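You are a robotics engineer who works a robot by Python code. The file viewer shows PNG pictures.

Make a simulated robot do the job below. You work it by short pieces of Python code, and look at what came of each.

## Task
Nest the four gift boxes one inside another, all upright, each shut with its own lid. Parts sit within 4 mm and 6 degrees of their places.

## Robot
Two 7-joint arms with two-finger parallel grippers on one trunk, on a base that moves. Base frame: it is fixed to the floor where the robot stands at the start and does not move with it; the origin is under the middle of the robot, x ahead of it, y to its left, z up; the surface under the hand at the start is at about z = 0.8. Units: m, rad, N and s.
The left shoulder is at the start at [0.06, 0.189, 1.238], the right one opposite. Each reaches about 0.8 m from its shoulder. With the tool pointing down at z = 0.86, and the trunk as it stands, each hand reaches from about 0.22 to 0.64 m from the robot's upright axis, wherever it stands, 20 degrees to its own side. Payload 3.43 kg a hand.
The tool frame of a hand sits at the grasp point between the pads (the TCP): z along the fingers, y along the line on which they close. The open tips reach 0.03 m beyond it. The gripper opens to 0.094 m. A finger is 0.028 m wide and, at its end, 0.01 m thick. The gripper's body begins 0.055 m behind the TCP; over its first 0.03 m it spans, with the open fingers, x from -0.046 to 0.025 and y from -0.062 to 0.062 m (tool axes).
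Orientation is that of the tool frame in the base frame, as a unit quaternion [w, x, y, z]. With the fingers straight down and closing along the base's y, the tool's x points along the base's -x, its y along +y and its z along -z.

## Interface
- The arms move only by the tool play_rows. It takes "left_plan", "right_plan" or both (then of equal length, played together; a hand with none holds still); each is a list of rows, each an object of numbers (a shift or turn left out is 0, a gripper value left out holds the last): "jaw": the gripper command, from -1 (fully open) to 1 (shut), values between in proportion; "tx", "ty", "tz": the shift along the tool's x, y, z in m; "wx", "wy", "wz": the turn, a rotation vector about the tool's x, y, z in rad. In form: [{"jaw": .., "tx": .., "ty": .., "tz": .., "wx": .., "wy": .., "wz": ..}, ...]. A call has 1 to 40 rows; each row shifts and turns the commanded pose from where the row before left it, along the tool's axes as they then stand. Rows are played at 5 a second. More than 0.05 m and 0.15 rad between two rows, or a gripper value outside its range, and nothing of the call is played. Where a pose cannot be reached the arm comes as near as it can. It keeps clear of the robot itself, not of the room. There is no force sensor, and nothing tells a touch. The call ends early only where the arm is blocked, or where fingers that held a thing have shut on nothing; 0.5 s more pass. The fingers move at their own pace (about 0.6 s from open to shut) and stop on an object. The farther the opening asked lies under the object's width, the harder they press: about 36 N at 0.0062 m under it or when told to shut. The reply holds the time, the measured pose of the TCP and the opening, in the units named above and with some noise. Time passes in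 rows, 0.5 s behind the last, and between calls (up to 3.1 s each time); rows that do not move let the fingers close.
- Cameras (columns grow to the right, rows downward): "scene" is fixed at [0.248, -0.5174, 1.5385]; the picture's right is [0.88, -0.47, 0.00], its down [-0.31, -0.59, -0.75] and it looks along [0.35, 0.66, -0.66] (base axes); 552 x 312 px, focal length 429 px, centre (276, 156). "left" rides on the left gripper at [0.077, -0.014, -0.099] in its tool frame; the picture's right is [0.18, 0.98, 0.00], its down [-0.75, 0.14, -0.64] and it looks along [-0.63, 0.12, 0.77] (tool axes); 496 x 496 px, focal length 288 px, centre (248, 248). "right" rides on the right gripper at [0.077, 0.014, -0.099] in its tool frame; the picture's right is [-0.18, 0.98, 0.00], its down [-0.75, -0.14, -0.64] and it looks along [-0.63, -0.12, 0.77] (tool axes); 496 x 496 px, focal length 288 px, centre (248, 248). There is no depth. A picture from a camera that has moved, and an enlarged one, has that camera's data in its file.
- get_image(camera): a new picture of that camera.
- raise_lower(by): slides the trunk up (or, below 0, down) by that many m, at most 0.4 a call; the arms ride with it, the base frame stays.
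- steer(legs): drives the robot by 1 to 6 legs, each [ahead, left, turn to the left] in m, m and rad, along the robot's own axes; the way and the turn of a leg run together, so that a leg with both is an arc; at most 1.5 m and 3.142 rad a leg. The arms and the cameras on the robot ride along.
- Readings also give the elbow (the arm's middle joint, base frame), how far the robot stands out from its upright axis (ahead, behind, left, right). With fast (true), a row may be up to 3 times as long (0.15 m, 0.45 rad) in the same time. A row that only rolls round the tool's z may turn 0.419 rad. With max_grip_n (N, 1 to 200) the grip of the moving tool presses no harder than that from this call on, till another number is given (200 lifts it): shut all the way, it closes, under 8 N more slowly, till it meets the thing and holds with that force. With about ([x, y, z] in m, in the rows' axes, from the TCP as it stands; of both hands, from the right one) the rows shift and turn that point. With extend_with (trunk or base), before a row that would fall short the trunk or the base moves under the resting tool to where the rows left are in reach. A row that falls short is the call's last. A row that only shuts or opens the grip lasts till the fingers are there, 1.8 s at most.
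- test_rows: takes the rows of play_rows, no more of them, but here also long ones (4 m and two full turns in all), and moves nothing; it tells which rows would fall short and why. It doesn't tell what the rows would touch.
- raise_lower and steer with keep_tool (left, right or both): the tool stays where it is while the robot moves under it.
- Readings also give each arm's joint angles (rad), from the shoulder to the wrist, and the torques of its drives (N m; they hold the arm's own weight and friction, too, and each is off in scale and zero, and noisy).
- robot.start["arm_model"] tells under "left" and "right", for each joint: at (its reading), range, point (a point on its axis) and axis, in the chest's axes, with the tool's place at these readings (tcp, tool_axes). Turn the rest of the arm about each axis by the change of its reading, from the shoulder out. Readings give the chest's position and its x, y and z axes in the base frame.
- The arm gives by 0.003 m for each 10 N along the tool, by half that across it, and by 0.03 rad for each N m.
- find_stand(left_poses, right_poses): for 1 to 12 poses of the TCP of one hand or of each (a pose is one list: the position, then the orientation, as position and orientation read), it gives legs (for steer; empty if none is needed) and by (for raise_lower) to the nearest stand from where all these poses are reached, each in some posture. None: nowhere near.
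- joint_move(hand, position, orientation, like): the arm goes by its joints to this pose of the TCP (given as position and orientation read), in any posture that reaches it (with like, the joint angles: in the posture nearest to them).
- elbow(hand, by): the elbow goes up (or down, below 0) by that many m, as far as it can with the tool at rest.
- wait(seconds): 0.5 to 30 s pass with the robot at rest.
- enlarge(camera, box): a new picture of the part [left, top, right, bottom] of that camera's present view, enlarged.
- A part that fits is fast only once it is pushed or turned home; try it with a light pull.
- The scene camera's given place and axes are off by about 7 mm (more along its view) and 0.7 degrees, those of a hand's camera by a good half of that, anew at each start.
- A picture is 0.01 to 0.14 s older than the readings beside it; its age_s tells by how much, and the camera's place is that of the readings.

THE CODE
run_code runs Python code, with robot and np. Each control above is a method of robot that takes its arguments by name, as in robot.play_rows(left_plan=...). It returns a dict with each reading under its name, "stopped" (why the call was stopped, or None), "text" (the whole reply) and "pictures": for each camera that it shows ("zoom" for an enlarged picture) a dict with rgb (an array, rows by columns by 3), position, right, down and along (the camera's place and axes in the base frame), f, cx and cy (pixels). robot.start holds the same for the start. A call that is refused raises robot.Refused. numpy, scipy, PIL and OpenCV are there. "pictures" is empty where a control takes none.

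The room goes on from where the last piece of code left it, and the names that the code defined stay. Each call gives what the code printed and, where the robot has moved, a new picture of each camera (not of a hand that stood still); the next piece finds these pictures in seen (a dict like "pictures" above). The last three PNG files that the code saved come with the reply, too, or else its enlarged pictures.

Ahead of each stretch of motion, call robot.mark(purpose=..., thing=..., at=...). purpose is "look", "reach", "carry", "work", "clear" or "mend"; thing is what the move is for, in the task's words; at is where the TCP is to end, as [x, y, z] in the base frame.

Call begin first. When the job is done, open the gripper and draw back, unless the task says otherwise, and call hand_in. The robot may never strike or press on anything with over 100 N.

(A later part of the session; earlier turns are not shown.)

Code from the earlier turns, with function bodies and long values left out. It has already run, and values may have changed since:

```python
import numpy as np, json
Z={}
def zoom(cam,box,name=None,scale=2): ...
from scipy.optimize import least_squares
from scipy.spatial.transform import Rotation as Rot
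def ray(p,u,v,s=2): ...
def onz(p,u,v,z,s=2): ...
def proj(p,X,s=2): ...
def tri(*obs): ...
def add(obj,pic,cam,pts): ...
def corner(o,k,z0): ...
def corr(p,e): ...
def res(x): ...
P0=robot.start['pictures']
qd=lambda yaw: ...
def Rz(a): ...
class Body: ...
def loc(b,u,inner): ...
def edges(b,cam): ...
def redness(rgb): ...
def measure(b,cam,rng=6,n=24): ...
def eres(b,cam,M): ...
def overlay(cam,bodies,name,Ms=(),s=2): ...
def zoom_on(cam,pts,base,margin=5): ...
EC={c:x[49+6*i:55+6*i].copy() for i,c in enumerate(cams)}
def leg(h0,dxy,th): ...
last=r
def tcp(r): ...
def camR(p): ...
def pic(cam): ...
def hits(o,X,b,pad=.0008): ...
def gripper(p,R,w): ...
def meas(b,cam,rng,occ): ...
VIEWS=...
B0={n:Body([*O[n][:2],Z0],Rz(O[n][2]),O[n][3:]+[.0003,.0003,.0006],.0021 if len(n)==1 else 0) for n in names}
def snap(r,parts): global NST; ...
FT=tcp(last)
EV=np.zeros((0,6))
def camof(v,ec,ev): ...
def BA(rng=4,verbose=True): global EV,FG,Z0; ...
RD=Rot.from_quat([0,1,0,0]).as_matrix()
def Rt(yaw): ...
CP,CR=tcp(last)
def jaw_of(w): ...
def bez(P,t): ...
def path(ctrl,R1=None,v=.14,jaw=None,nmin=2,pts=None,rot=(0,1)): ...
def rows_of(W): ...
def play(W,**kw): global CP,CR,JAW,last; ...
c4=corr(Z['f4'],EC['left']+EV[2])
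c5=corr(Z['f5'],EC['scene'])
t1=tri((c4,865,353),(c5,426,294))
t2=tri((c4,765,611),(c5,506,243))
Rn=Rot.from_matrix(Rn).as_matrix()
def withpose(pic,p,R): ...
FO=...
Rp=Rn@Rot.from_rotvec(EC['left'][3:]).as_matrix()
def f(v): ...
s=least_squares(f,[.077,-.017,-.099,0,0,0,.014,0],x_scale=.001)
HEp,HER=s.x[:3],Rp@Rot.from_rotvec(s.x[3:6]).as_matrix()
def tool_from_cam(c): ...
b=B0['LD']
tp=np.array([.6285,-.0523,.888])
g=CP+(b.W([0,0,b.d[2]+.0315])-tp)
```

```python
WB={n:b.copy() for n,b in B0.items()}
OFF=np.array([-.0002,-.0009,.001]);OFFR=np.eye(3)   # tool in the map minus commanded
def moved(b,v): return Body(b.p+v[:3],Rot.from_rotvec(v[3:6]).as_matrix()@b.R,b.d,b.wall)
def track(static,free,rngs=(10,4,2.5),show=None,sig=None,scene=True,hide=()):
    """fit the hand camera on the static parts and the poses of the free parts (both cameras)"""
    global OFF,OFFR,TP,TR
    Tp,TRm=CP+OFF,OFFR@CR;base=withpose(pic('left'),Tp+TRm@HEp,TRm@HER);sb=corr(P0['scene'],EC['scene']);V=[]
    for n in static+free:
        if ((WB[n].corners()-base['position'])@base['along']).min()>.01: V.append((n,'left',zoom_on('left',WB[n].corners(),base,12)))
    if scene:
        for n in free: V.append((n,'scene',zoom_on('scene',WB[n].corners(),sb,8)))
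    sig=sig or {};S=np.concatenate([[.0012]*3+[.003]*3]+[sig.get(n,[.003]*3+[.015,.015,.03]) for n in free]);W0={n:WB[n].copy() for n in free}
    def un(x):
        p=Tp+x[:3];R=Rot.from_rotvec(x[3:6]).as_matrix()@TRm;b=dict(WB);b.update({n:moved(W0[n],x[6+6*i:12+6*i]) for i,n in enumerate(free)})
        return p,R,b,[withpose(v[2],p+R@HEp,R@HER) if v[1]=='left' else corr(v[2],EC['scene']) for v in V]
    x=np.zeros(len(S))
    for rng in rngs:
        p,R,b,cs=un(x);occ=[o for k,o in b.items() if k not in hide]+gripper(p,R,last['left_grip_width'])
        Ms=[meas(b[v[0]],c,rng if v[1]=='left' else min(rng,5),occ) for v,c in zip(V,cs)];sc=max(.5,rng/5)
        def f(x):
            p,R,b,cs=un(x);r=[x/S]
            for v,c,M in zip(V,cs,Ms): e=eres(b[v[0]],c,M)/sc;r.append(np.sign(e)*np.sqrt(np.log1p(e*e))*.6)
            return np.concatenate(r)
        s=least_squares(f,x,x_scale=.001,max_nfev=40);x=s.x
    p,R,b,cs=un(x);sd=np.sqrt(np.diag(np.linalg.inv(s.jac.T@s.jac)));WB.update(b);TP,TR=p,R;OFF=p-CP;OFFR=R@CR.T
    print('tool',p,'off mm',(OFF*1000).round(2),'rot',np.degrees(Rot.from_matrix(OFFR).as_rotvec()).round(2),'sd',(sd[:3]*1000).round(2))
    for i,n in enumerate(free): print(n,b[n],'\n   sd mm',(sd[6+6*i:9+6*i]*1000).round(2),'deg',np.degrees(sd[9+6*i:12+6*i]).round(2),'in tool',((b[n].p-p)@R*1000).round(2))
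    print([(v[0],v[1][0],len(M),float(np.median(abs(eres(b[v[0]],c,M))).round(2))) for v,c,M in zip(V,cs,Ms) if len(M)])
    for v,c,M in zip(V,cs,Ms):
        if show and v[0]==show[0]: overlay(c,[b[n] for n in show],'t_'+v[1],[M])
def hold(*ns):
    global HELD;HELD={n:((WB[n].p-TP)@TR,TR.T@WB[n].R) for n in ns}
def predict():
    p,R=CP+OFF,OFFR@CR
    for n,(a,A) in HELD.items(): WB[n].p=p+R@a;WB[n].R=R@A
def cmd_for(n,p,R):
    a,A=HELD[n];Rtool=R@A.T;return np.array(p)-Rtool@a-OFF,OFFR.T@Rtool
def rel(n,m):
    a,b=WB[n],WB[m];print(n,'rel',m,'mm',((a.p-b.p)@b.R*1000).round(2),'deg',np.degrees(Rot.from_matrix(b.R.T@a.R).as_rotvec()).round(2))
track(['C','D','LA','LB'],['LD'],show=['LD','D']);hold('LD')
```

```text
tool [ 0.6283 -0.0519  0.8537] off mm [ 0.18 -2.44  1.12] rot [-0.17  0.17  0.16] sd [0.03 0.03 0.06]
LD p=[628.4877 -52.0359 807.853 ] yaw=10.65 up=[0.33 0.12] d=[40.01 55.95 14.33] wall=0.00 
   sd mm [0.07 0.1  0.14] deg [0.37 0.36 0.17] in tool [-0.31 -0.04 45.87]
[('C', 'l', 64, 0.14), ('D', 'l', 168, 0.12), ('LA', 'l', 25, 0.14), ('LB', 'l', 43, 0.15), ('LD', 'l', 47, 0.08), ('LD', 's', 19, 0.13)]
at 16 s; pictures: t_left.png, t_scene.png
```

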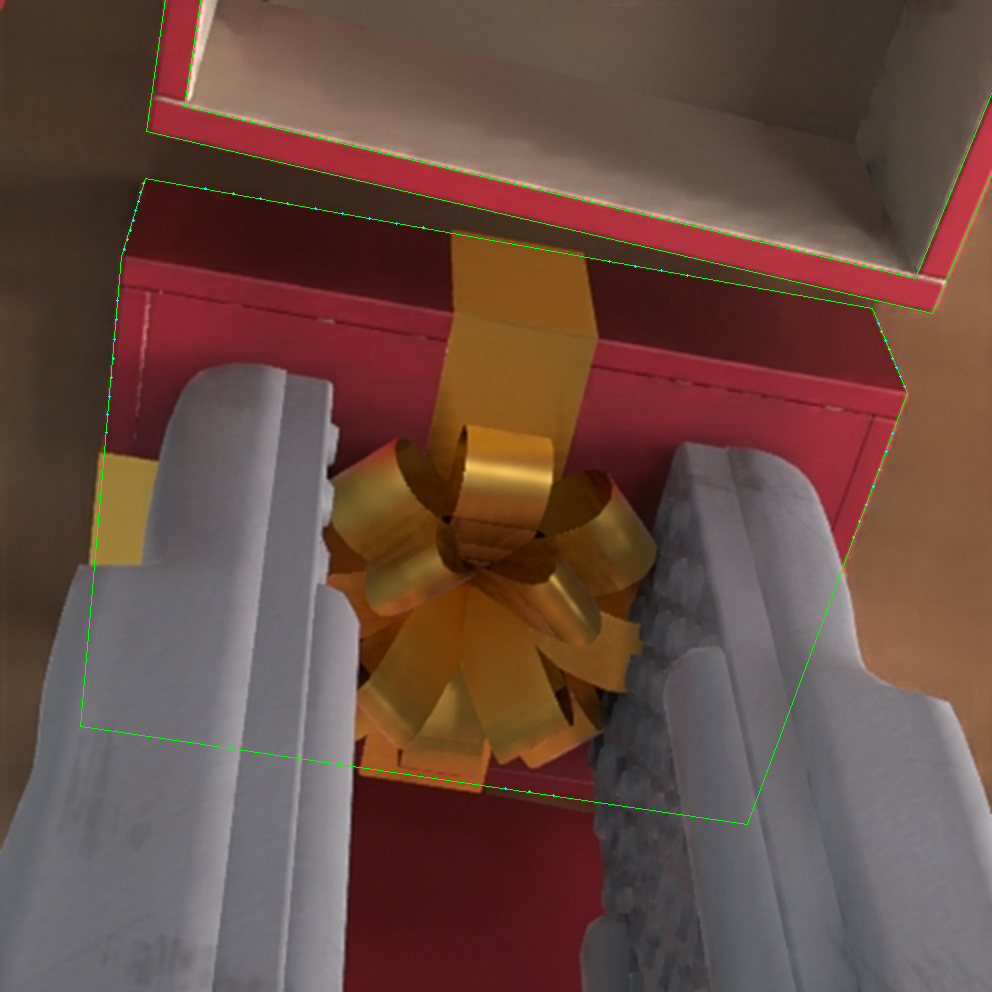

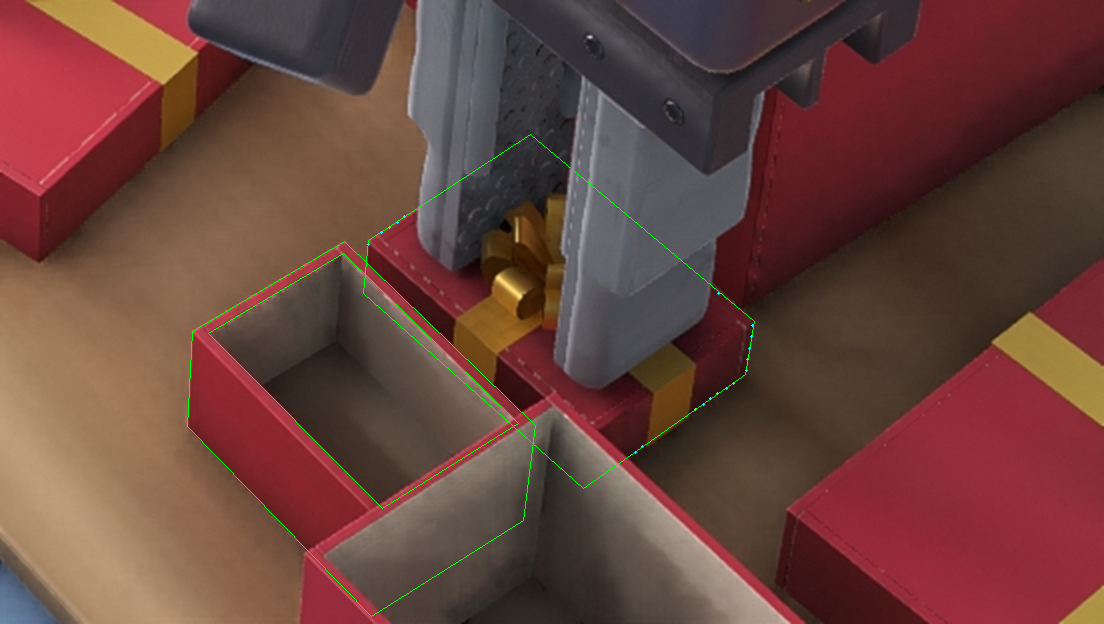

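```python
def arc(goal,ztop,r1=.02,r2=.02):
    goal=np.array(goal);a=np.r_[CP[:2],ztop];e=np.r_[goal[:2],ztop];d=e-a;L=np.linalg.norm(d);d/=L;up=np.array([0,0,1.])
    r1=min(r1,ztop-CP[2]);r2=min(r2,ztop-goal[2]);ts=np.linspace(0,1,40)
    return np.array([CP]+[bez([a-up*r1,a,a+d*min(L/2,2*r1)],t) for t in ts]+[bez([e-d*min(L/2,2.5*r2),e,e-up*r2],t) for t in ts]+[goal])
WB['LD'].R=Rz(WB['LD'].yaw());hold('LD')
D=WB['D'];p,R=cmd_for('LD',D.W([0,0,D.d[2]+.005]),D.R)
W=path(None,R,v=.06,pts=arc(p,p[2]+.012,.02,.012));print(np.array([w[0]-CP for w in W]))
robot.mark(purpose='carry',thing='lid of the smallest gift box',at=(p-[0,0,.0173]).tolist())
r=play(W);predict();track(['C','D','LA','LB','A'],['LD'],show=['LD','D']);hold('LD');rel('LD','D')
```

```text
[[ 0.      0.      0.0038]
 [ 0.      0.      0.0139]
 [-0.0005 -0.0001  0.0281]
 [-0.01   -0.002   0.0403]
 [-0.0257 -0.0051  0.0428]
 [-0.0395 -0.0078  0.0407]
 [-0.0469 -0.0092  0.0345]
 [-0.0476 -0.0094  0.0308]]
t 17.6 stopped None cmd [ 0.5805 -0.0588  0.8834] meas-cmd mm [-0.1  2.8  0.9] rot deg [-0.   -0.12  0.31] grip 0.0237 
  q [1.077, 0.836, 0.536, 1.497, -0.003, 0.269, 0.232] tau [0.06, -13.11, -7.52, -2.75, -0.05, -0.14, -0.1] chest [-0.0009, -0.0396, 1.2382]
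tool [ 0.5801 -0.0583  0.8853] off mm [-0.38  0.53  1.89] rot [-0.09 -0.02  0.3 ] sd [0.04 0.04 0.04]
LD p=[580.3321 -58.5342 839.5501] yaw=7.70 up=[0.13 0.34] d=[40.01 55.95 14.33] wall=0.00 
   sd mm [0.12 0.16 0.19] deg [0.51 0.44 0.32] in tool [-0.17 -0.19 45.73]
[('C', 'l', 190, 0.26), ('D', 'l', 37, 0.12), ('LA', 'l', 31, 0.15), ('LB', 'l', 72, 0.16), ('A', 'l', 6, 0.14), ('LD', 'l', 36, 0.15), ('LD', 's', 25, 0.17)]
LD rel D mm [-0.14  2.91 31.77] deg [-0.32  0.18 -0.16]
at 18 s; pictures: scene, left, t_left.png, t_scene.png
```

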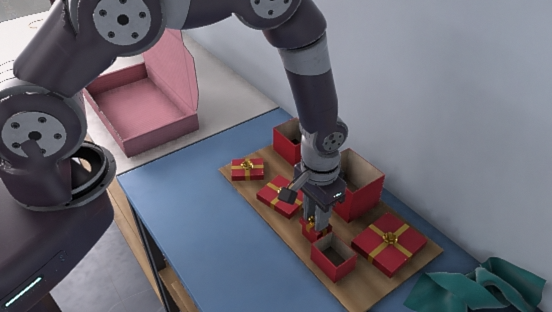

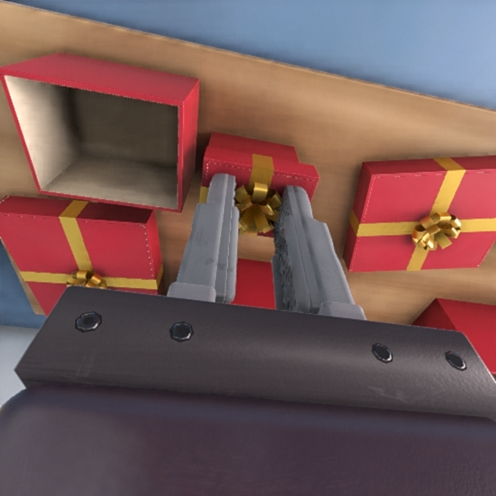

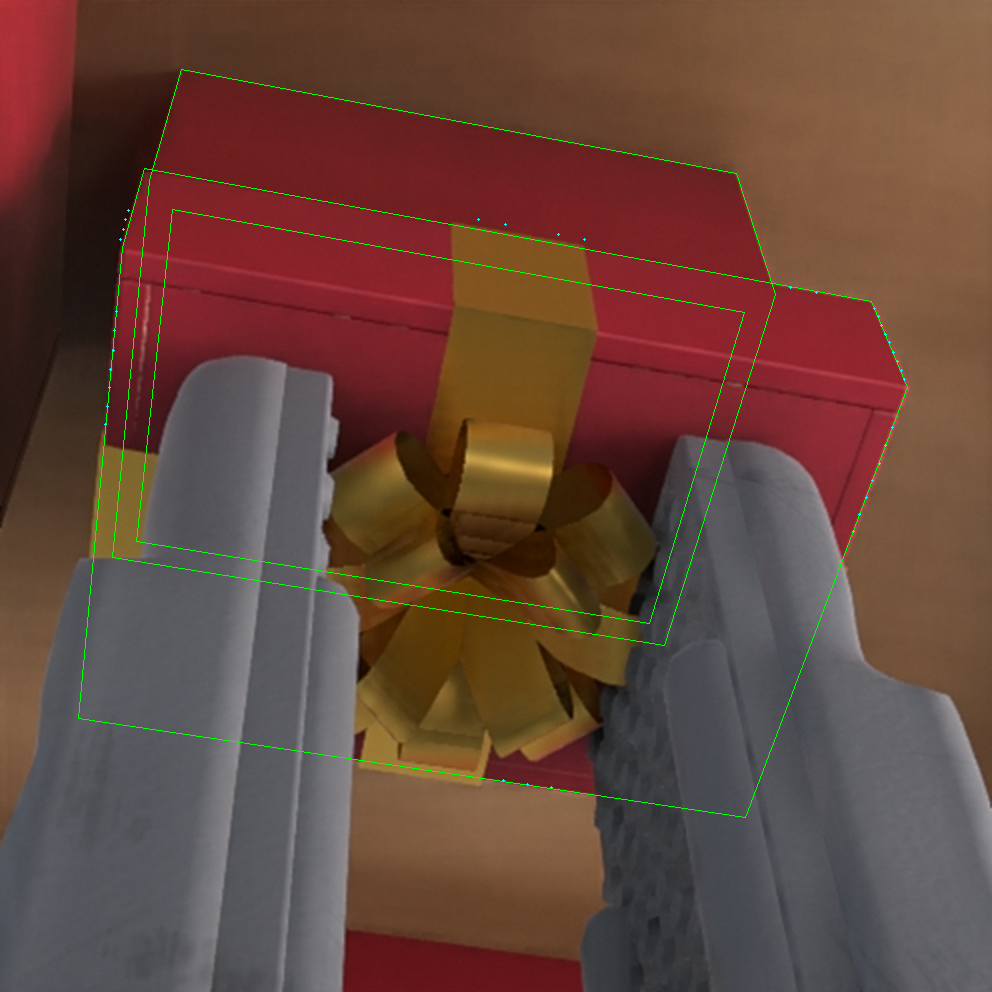

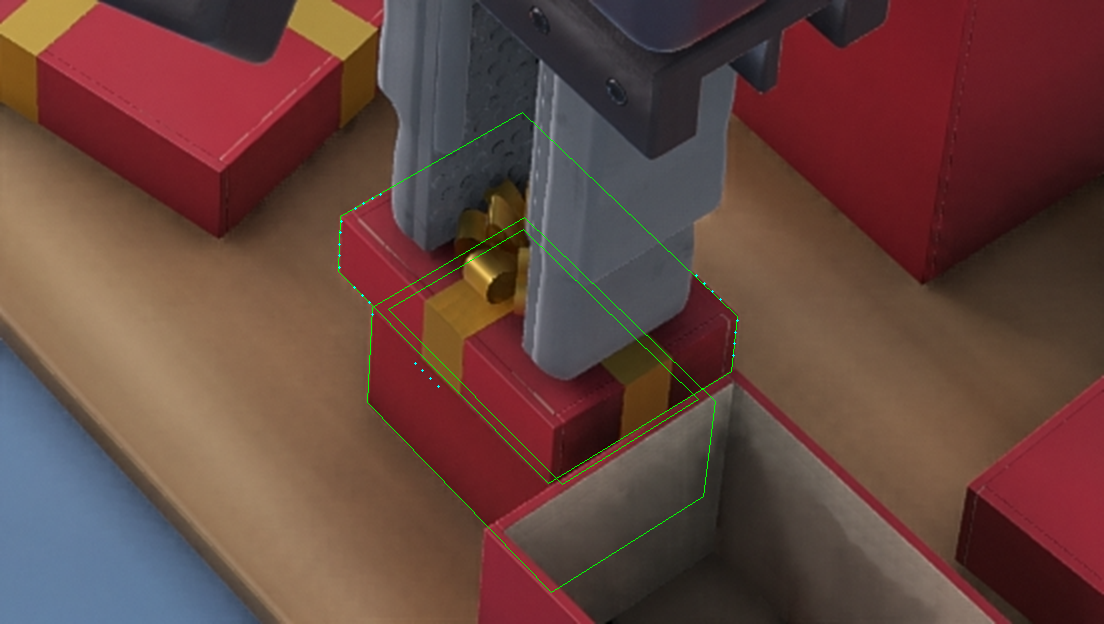

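```python
TIGHT=[.0004]*3+[.004]*3
p,R=cmd_for('LD',D.W([0,0,D.d[2]+.002]),WB['LD'].R)
r=play(path([p],CR,v=.02));predict();track(['C','D','LA','LB'],['LD'],show=['LD','D']);hold('LD');rel('LD','D')
```

```text
t 18.5 stopped None cmd [ 0.581  -0.0617  0.8795] meas-cmd mm [-0.7  1.7  1.6] rot deg [-0.   -0.12  0.31] grip 0.0237 
  q [1.066, 0.85, 0.536, 1.485, -0.003, 0.265, 0.244] tau [-0.2, -13.33, -7.79, -2.59, 0.04, -0.01, -0.16] chest [-0.001, -0.0396, 1.2382]
tool [ 0.5809 -0.0624  0.8811] off mm [-0.18 -0.73  1.6 ] rot [-0.11 -0.09  0.27] sd [0.04 0.04 0.04]
LD p=[580.8017 -62.985  835.7234] yaw=7.29 up=[0.08 0.54] d=[40.01 55.95 14.33] wall=0.00 
   sd mm [0.11 0.14 0.17] deg [0.42 0.42 0.33] in tool [ 0.2  -0.47 45.38]
[('C', 'l', 190, 0.28), ('D', 'l', 34, 0.13), ('LA', 'l', 29, 0.32), ('LB', 'l', 66, 0.17), ('LD', 'l', 40, 0.22), ('LD', 's', 18, 0.16)]
LD rel D mm [-0.28 -1.57 27.95] deg [-0.52  0.15 -0.57]
at 18 s; pictures: scene, left, t_left.png, t_scene.png
```

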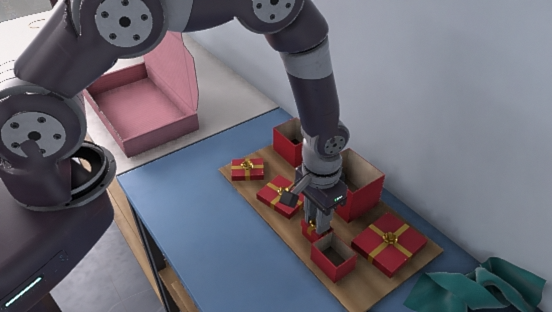

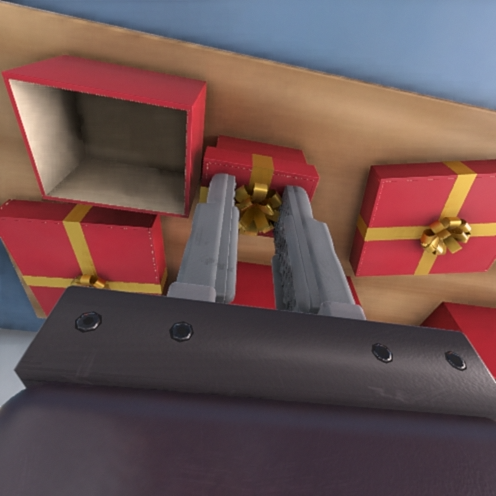

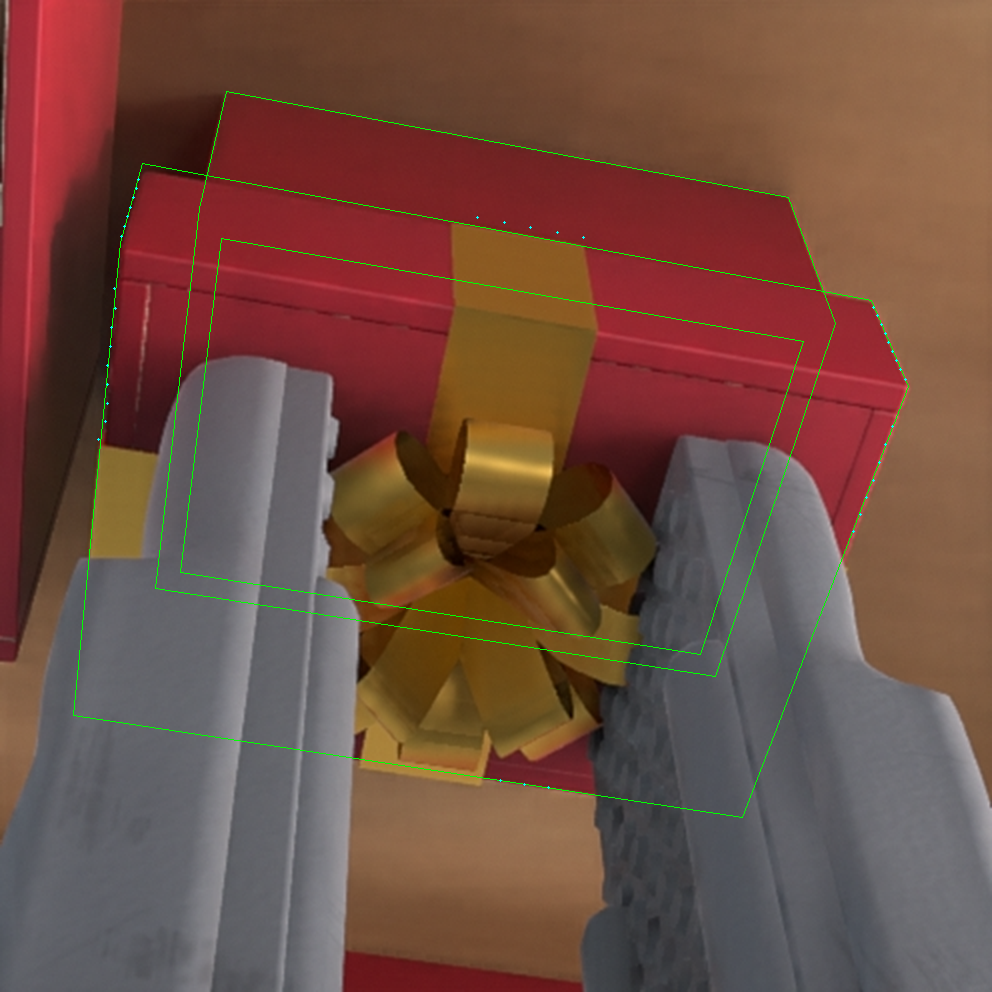

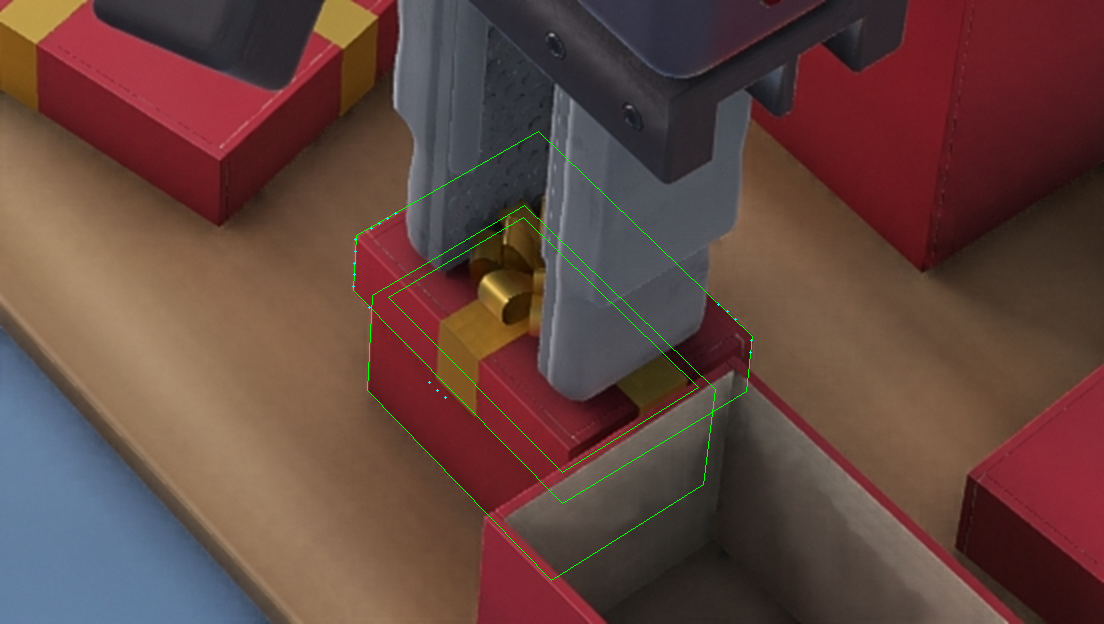

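```python
def meas(b,cam,rng,occ):
    M=measure(b,cam,rng)
    if len(M):
        Lq=loc(b,M[:,:3],M[:,3]);X=b.W(Lq);ok=np.ones(len(M),bool)
        if not b.wall: ok&=(abs(Lq[:,:2])>.008).all(1)
        for o in occ:
            if o is not b: ok&=~hits(cam['position'],X,o)
        M=M[ok]
    return M
HELD={'LD':(np.array([-.00025,-.00005,.04585]),RD.T@Rz(np.radians(.05)))}
predict();track(['C','D','LA','LB'],[]);predict();rel('LD','D')
def view(ns,name='v'):
    base=withpose(pic('left'),TP+TR@HEp,TR@HER);pts=np.concatenate([WB[n].corners() for n in ns])
    overlay(withpose(zoom_on('left',pts,base,12),TP+TR@HEp,TR@HER),[WB[n] for n in ns],name+'l')
    overlay(corr(zoom_on('scene',pts,corr(P0['scene'],EC['scene'])),EC['scene']),[WB[n] for n in ns],name+'s')
view(['LD'])
```

```text
tool [ 0.5809 -0.0624  0.8811] off mm [-0.18 -0.74  1.63] rot [-0.11 -0.09  0.27] sd [0.04 0.04 0.04]
[('C', 'l', 193, 0.29), ('D', 'l', 34, 0.15), ('LA', 'l', 27, 0.25), ('LB', 'l', 59, 0.17)]
LD rel D mm [ 0.16 -1.15 27.5 ] deg [-0.11 -0.07  0.06]
at 18 s; pictures: vl.png, vs.png
```

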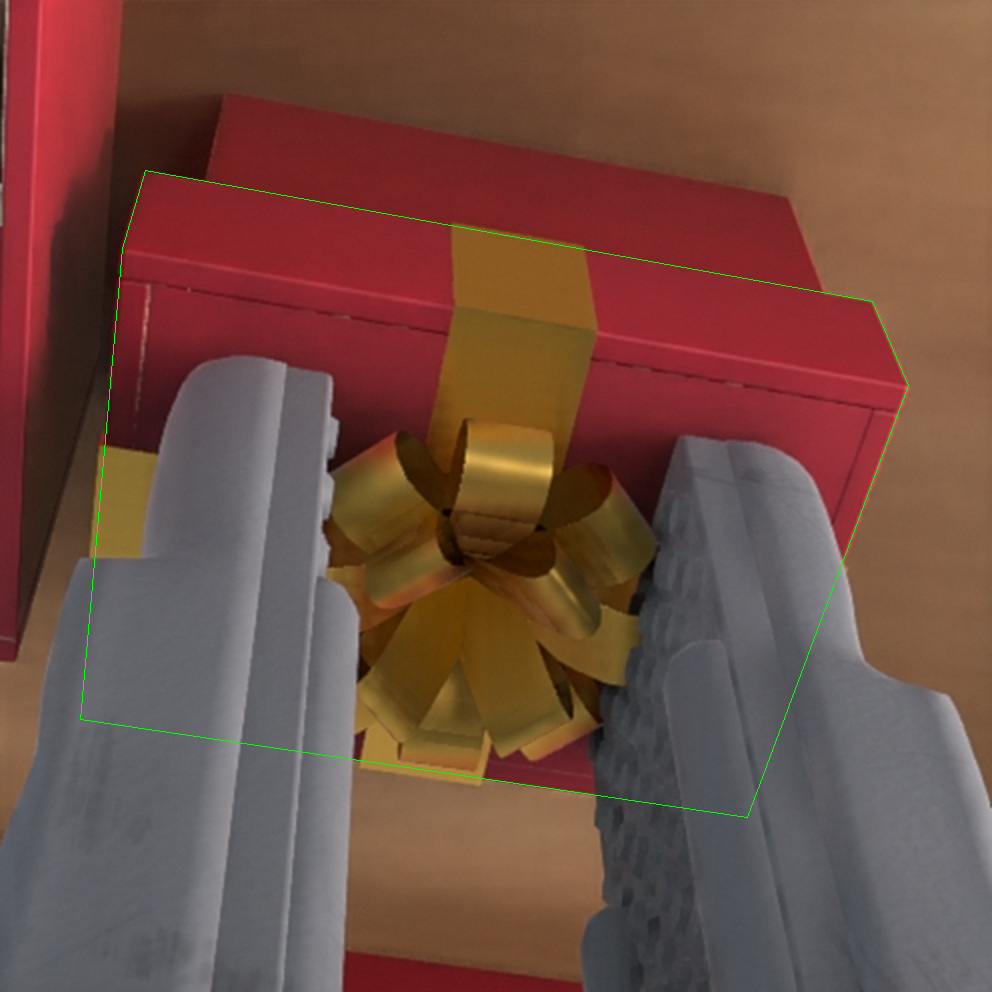

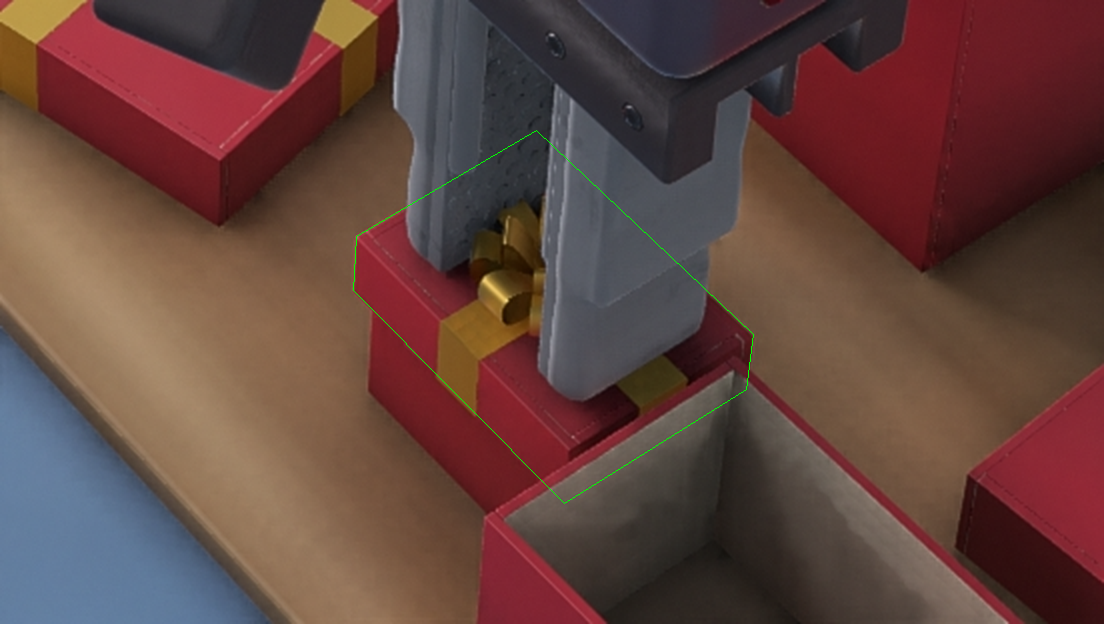

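```python
def relv(n,m):
    a,b=WB[n],WB[m];return (a.p-b.p)@b.R
p,R=cmd_for('LD',D.W([0,0,D.d[2]+.0008]),WB['LD'].R)
r=play(path([p],CR,v=.02));predict();track(['C','D','LA','LB'],[]);predict();rel('LD','D')
if abs(relv('LD','D')[:2]).max()<.0007:
    r=play(path([CP-[0,0,.013]],CR,v=.016));predict();track(['C','LA','LB'],[]);predict();rel('LD','D')
view(['LD','D'])
```

```text
t 19.1 stopped None cmd [ 0.5807 -0.0606  0.8787] meas-cmd mm [-0.   1.8  0.6] rot deg [-0.   -0.12  0.31] grip 0.0237 
  q [1.066, 0.85, 0.538, 1.485, -0.003, 0.264, 0.243] tau [0.1, -12.95, -7.4, -2.74, -0.05, -0.08, -0.12] chest [-0.001, -0.0396, 1.2382]
tool [ 0.5805 -0.062   0.8804] off mm [-0.23 -1.44  1.76] rot [-0.12 -0.09  0.3 ] sd [0.04 0.04 0.04]
[('C', 'l', 190, 0.27), ('D', 'l', 33, 0.15), ('LA', 'l', 24, 0.3), ('LB', 'l', 60, 0.15)]
LD rel D mm [-0.14 -0.7  26.8 ] deg [-0.12 -0.07  0.09]
t 20.5 stopped None cmd [ 0.5807 -0.0606  0.8657] meas-cmd mm [-1.   2.4  0.8] rot deg [-0.   -0.12  0.31] grip 0.0237 
  q [1.07, 0.888, 0.541, 1.459, -0.005, 0.25, 0.241] tau [-0.13, -13.19, -7.41, -2.4, 0.03, -0.03, -0.16] chest [-0.0011, -0.0396, 1.2382]
tool [ 0.5803 -0.0609  0.8678] off mm [-0.4  -0.36  2.13] rot [-0.09 -0.11  0.3 ] sd [0.05 0.04 0.05]
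[('C', 'l', 152, 0.21), ('LA', 'l', 13, 0.14), ('LB', 'l', 57, 0.14)]
LD rel D mm [-0.14  0.42 14.17] deg [-0.09 -0.09  0.09]
at 21 s; pictures: scene, left, vl.png, vs.png
```

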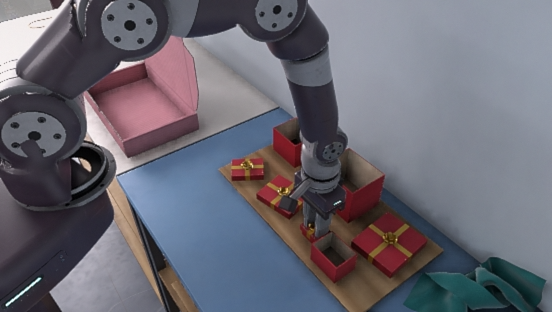

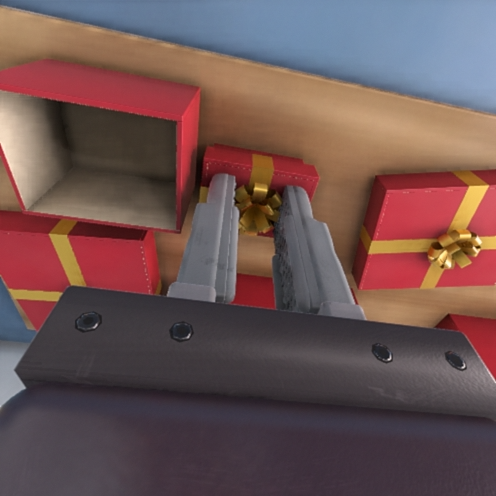

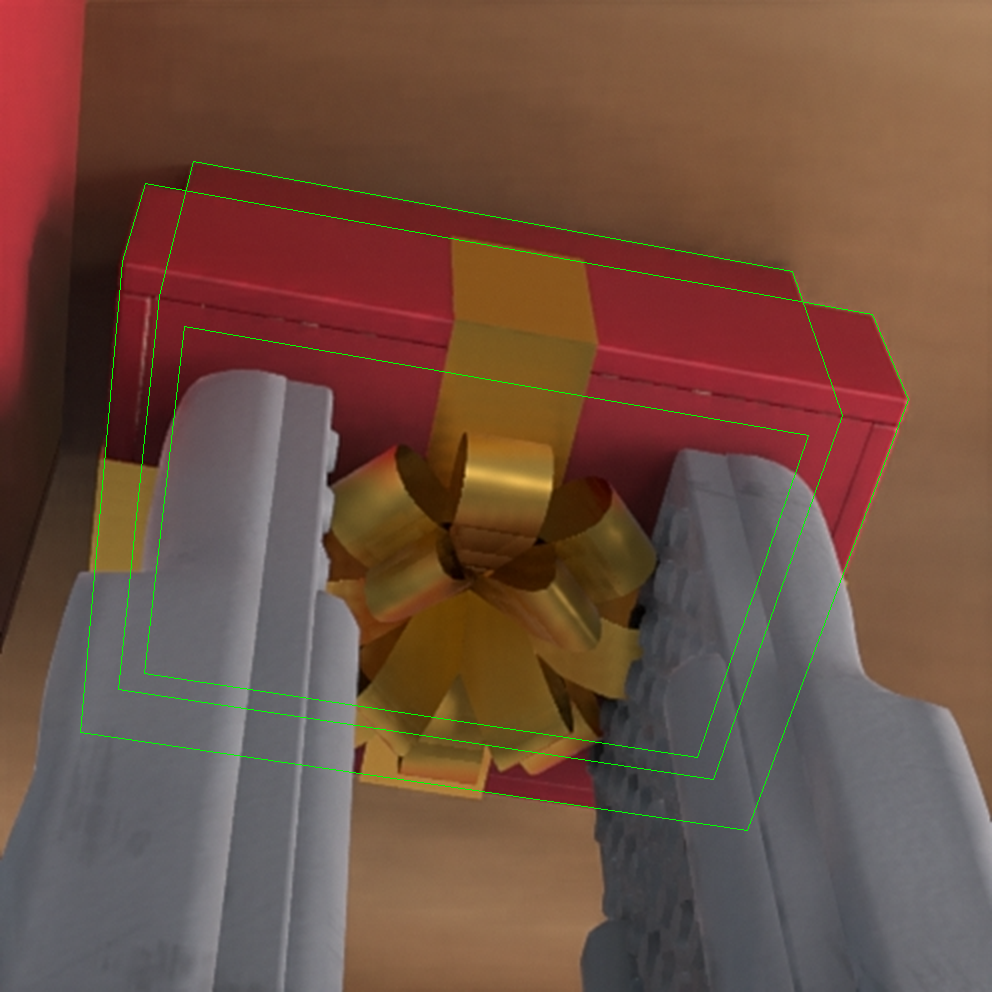

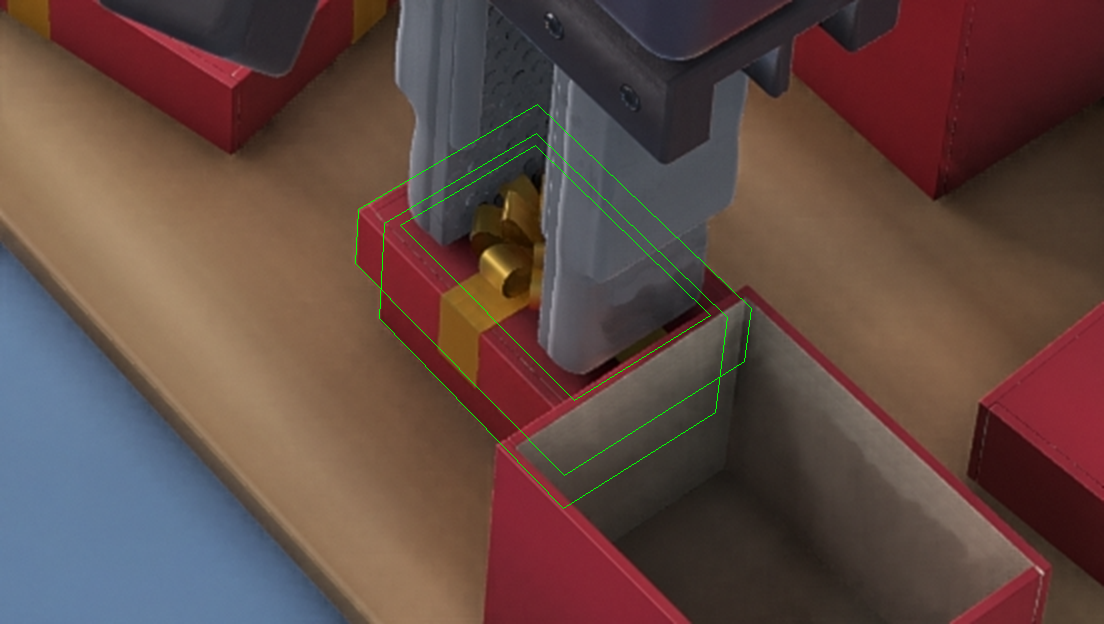

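```python
seat=CP.copy()
robot.mark(purpose='work',thing='lid of the smallest gift box',at=(CP-[0,0,.001]).tolist())
r=play(path([CP-[0,0,.0045]],CR,v=.01));predict();track(['C','LA','LB'],['LD'],sig={'LD':[.003]*3+[.005]*3},show=['LD','D']);rel('LD','D')
```

```text
t 21.2 stopped None cmd [ 0.5807 -0.0606  0.8612] meas-cmd mm [-0.2  0.6  4.9] rot deg [ 0.23 -0.11  0.42] grip 0.0237 
  q [1.068, 0.895, 0.538, 1.45, -0.01, 0.255, 0.25] tau [0.29, -9.3, -5.62, -2.47, 0.02, -0.4, -0.17] chest [-0.0042, -0.0397, 1.2386]
tool [ 0.5803 -0.0617  0.8672] off mm [-0.42 -1.09  6.03] rot [ 0.03 -0.05  0.32] sd [0.05 0.04 0.05]
LD p=[580.407  -61.9118 821.8957] yaw=7.93 up=[-0.05  0.07] d=[40.01 55.95 14.33] wall=0.00 
   sd mm [0.11 0.1  0.17] deg [0.26 0.26 0.26] in tool [-0.03 -0.3  45.3 ]
[('C', 'l', 154, 0.21), ('LA', 'l', 13, 0.21), ('LB', 'l', 58, 0.17), ('LD', 'l', 30, 0.17), ('LD', 's', 13, 0.17)]
LD rel D mm [-0.52 -0.45 14.12] deg [-0.08 -0.04  0.07]
at 21 s; pictures: scene, t_left.png, t_scene.png
```

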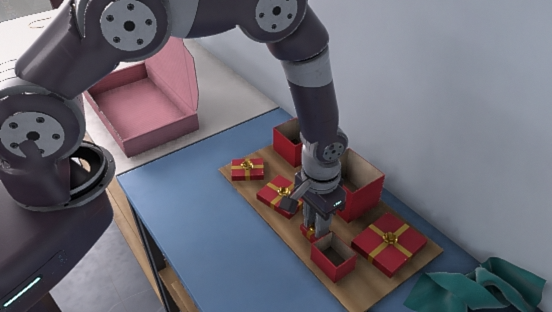

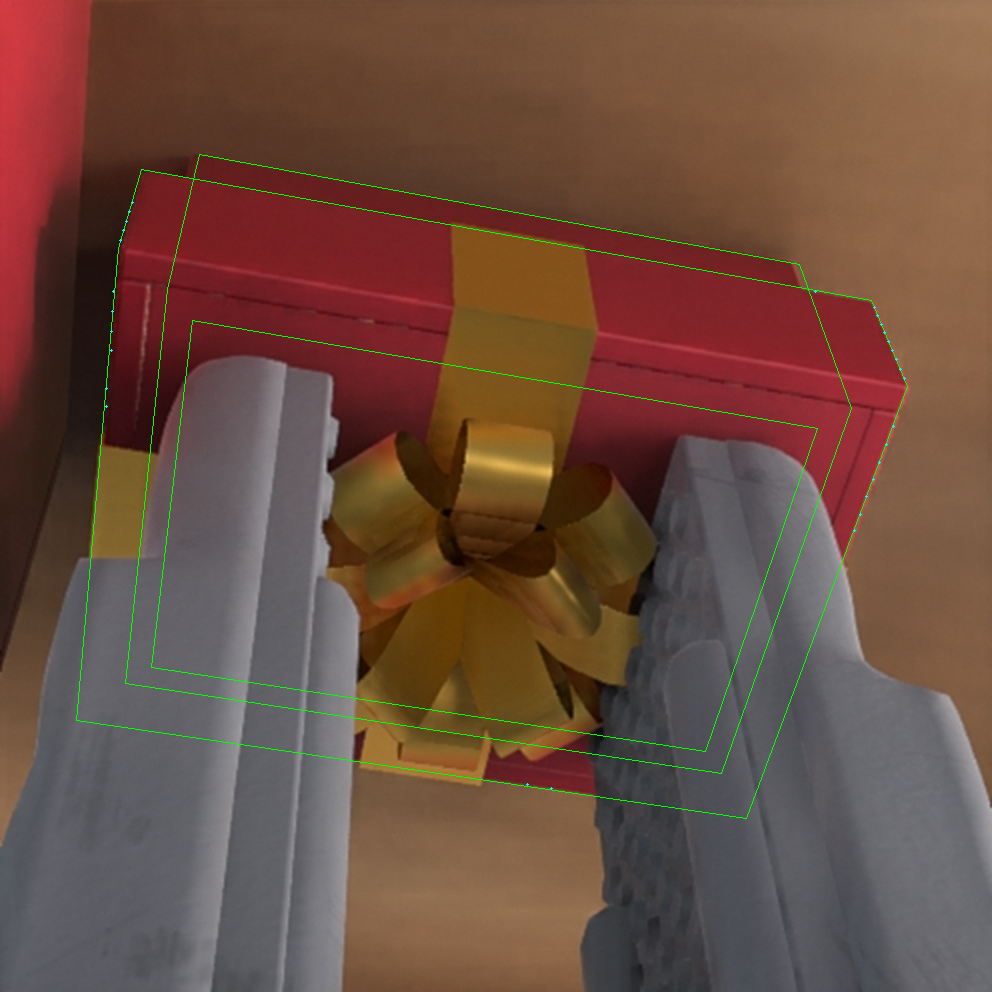

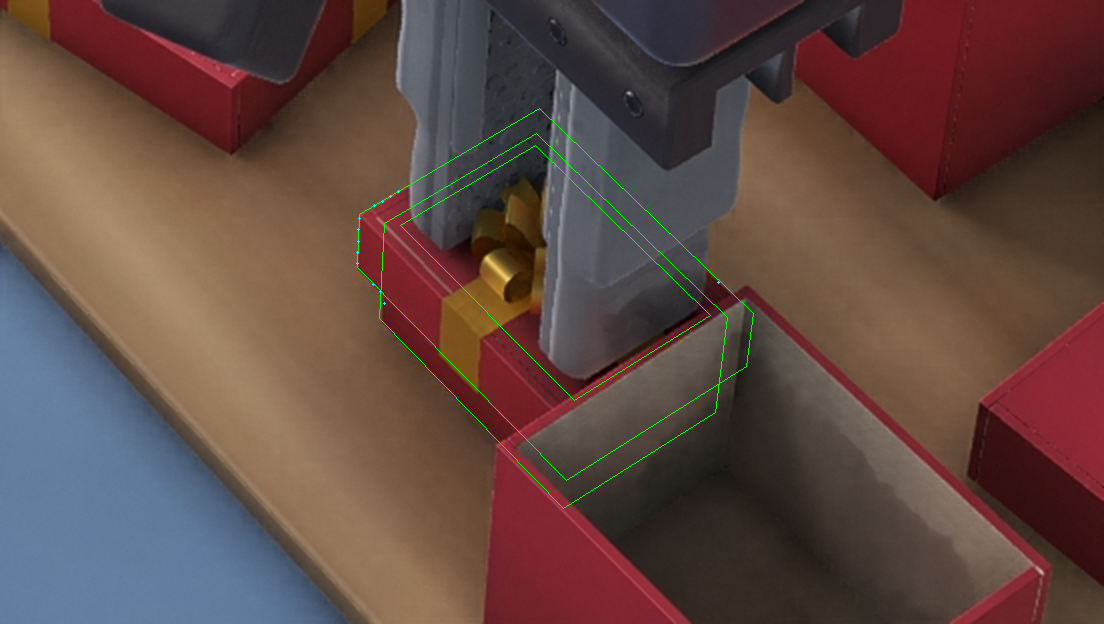

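```python
predict();Dold=WB['D'].copy();hl=HELD['LD'];hold('LD','D')
robot.mark(purpose='work',thing='lid of the smallest gift box',at=(seat+[0,0,.008]).tolist())
r=play(path([seat+[0,0,.008]],CR,v=.02));OFF[2]=.0018;predict();track(['C','LA','LB'],[]);predict();view(['LD','D'])
```

```text
t 22.3 stopped None cmd [ 0.5807 -0.0606  0.8737] meas-cmd mm [ 0.3 -0.4  1.2] rot deg [ 0.01 -0.24  0.19] grip 0.0237 
  q [1.065, 0.864, 0.539, 1.475, -0.005, 0.258, 0.246] tau [-0.19, -12.32, -7.59, -2.88, 0.05, -0.01, -0.2] chest [-0.0021, -0.0406, 1.2386]
tool [ 0.5803 -0.0629  0.8757] off mm [-0.4  -2.31  2.03] rot [-0.09 -0.13  0.29] sd [0.05 0.04 0.05]
[('C', 'l', 182, 0.24), ('LA', 'l', 19, 0.34), ('LB', 'l', 58, 0.15)]
at 22 s; pictures: scene, left, vl.png, vs.png
```

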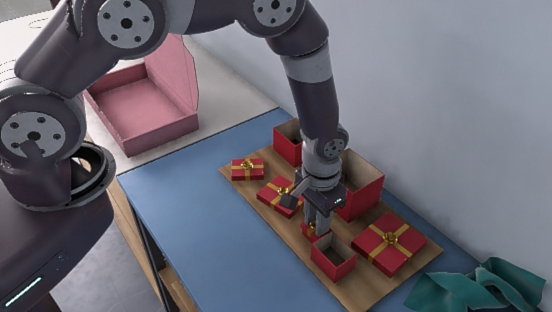

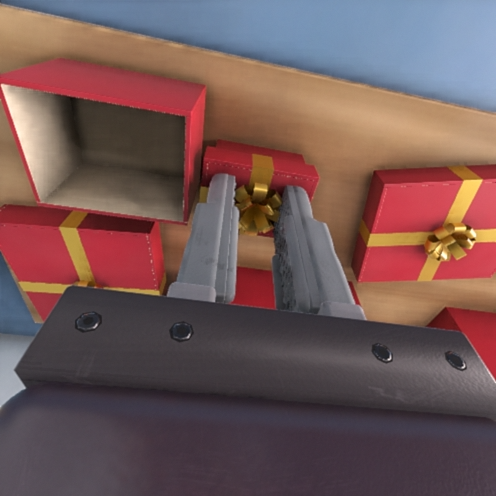

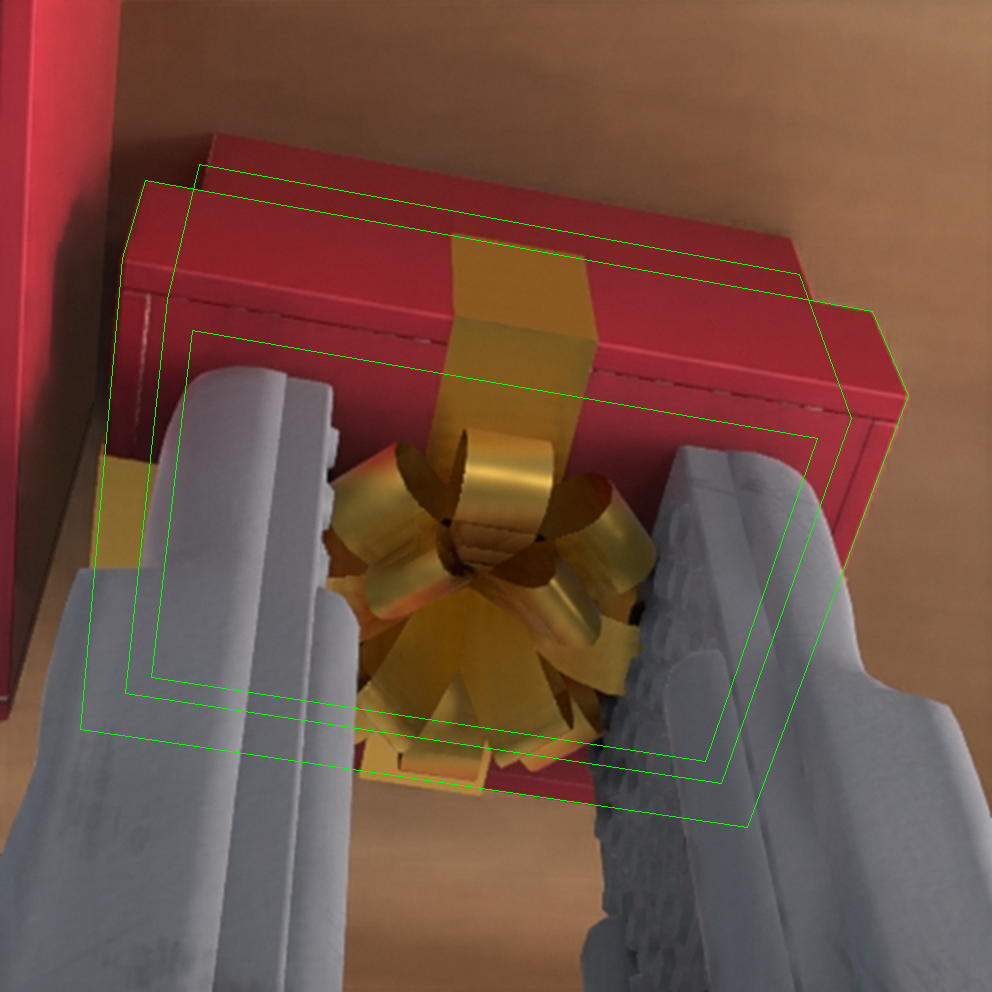

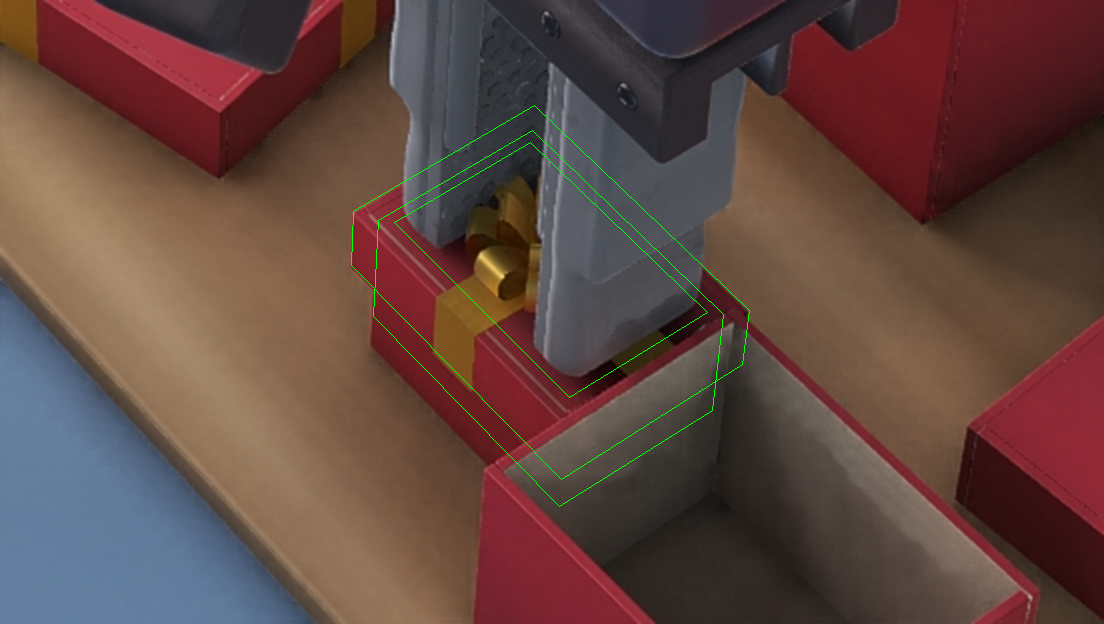

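```python
WB['D']=Dold.copy();HELD={'LD':hl}
robot.mark(purpose='work',thing='lid of the smallest gift box',at=(seat-[0,0,.001]).tolist())
W=path([seat+[0,.0005,-.011]],CR,v=.02);r=play(W+[W[-1]])
OFF[2]=.012;predict();track(['C','LA','LB'],[]);predict();rel('LD','D')
r=play(path([seat+[0,.0005,.016]],CR,v=.035));OFF[2]=.0018;predict();track(['C','LA','LB'],['D'],sig={'D':[.002,.002,.0001,.0005,.0005,.02]});predict();view(['LD','D'])
```

```text
t 23.6 stopped None cmd [ 0.5807 -0.0601  0.8547] meas-cmd mm [ 1.   0.5 11.1] rot deg [ 0.03 -0.58  0.31] grip 0.0237 
  q [1.068, 0.901, 0.539, 1.445, -0.002, 0.248, 0.241] tau [0.38, -3.78, -1.11, -0.55, -0.15, -0.47, -0.11] chest [-0.0058, -0.041, 1.2388]
tool [ 0.5804 -0.0623  0.8665] off mm [-0.33 -2.27 11.86] rot [-0.16 -0.52  0.29] sd [0.04 0.04 0.05]
[('C', 'l', 156, 0.22), ('LA', 'l', 14, 0.16), ('LB', 'l', 56, 0.15)]
LD rel D mm [ 0.04 -1.1  12.91] deg [-0.22 -0.48  0.08]
t 24.9 stopped None cmd [ 0.5807 -0.0601  0.8817] meas-cmd mm [0.8 1.1 0.8] rot deg [-0.   -0.12  0.31] grip 0.0237 
  q [1.068, 0.84, 0.539, 1.489, -0.003, 0.269, 0.241] tau [0.13, -12.14, -7.66, -2.9, 0.04, -0.03, -0.16] chest [-0.0015, -0.04, 1.237]
tool [ 0.5805 -0.0615  0.8835] off mm [-0.27 -1.47  1.83] rot [-0.11 -0.13  0.29] sd [0.05 0.04 0.04]
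D p=[581.0076 -61.956  807.7703] yaw=7.94 up=[-0.  0.] d=[33.99 50.03 25.88] wall=1.96 
   sd mm [0.05 0.06 0.1 ] deg [0.03 0.03 0.11] in tool [-0.34 -0.34 75.73]
[('C', 'l', 192, 0.28), ('LA', 'l', 30, 0.4), ('LB', 'l', 63, 0.17), ('D', 'l', 35, 0.09), ('D', 's', 23, 0.13)]
at 25 s; pictures: scene, left, vl.png, vs.png
```

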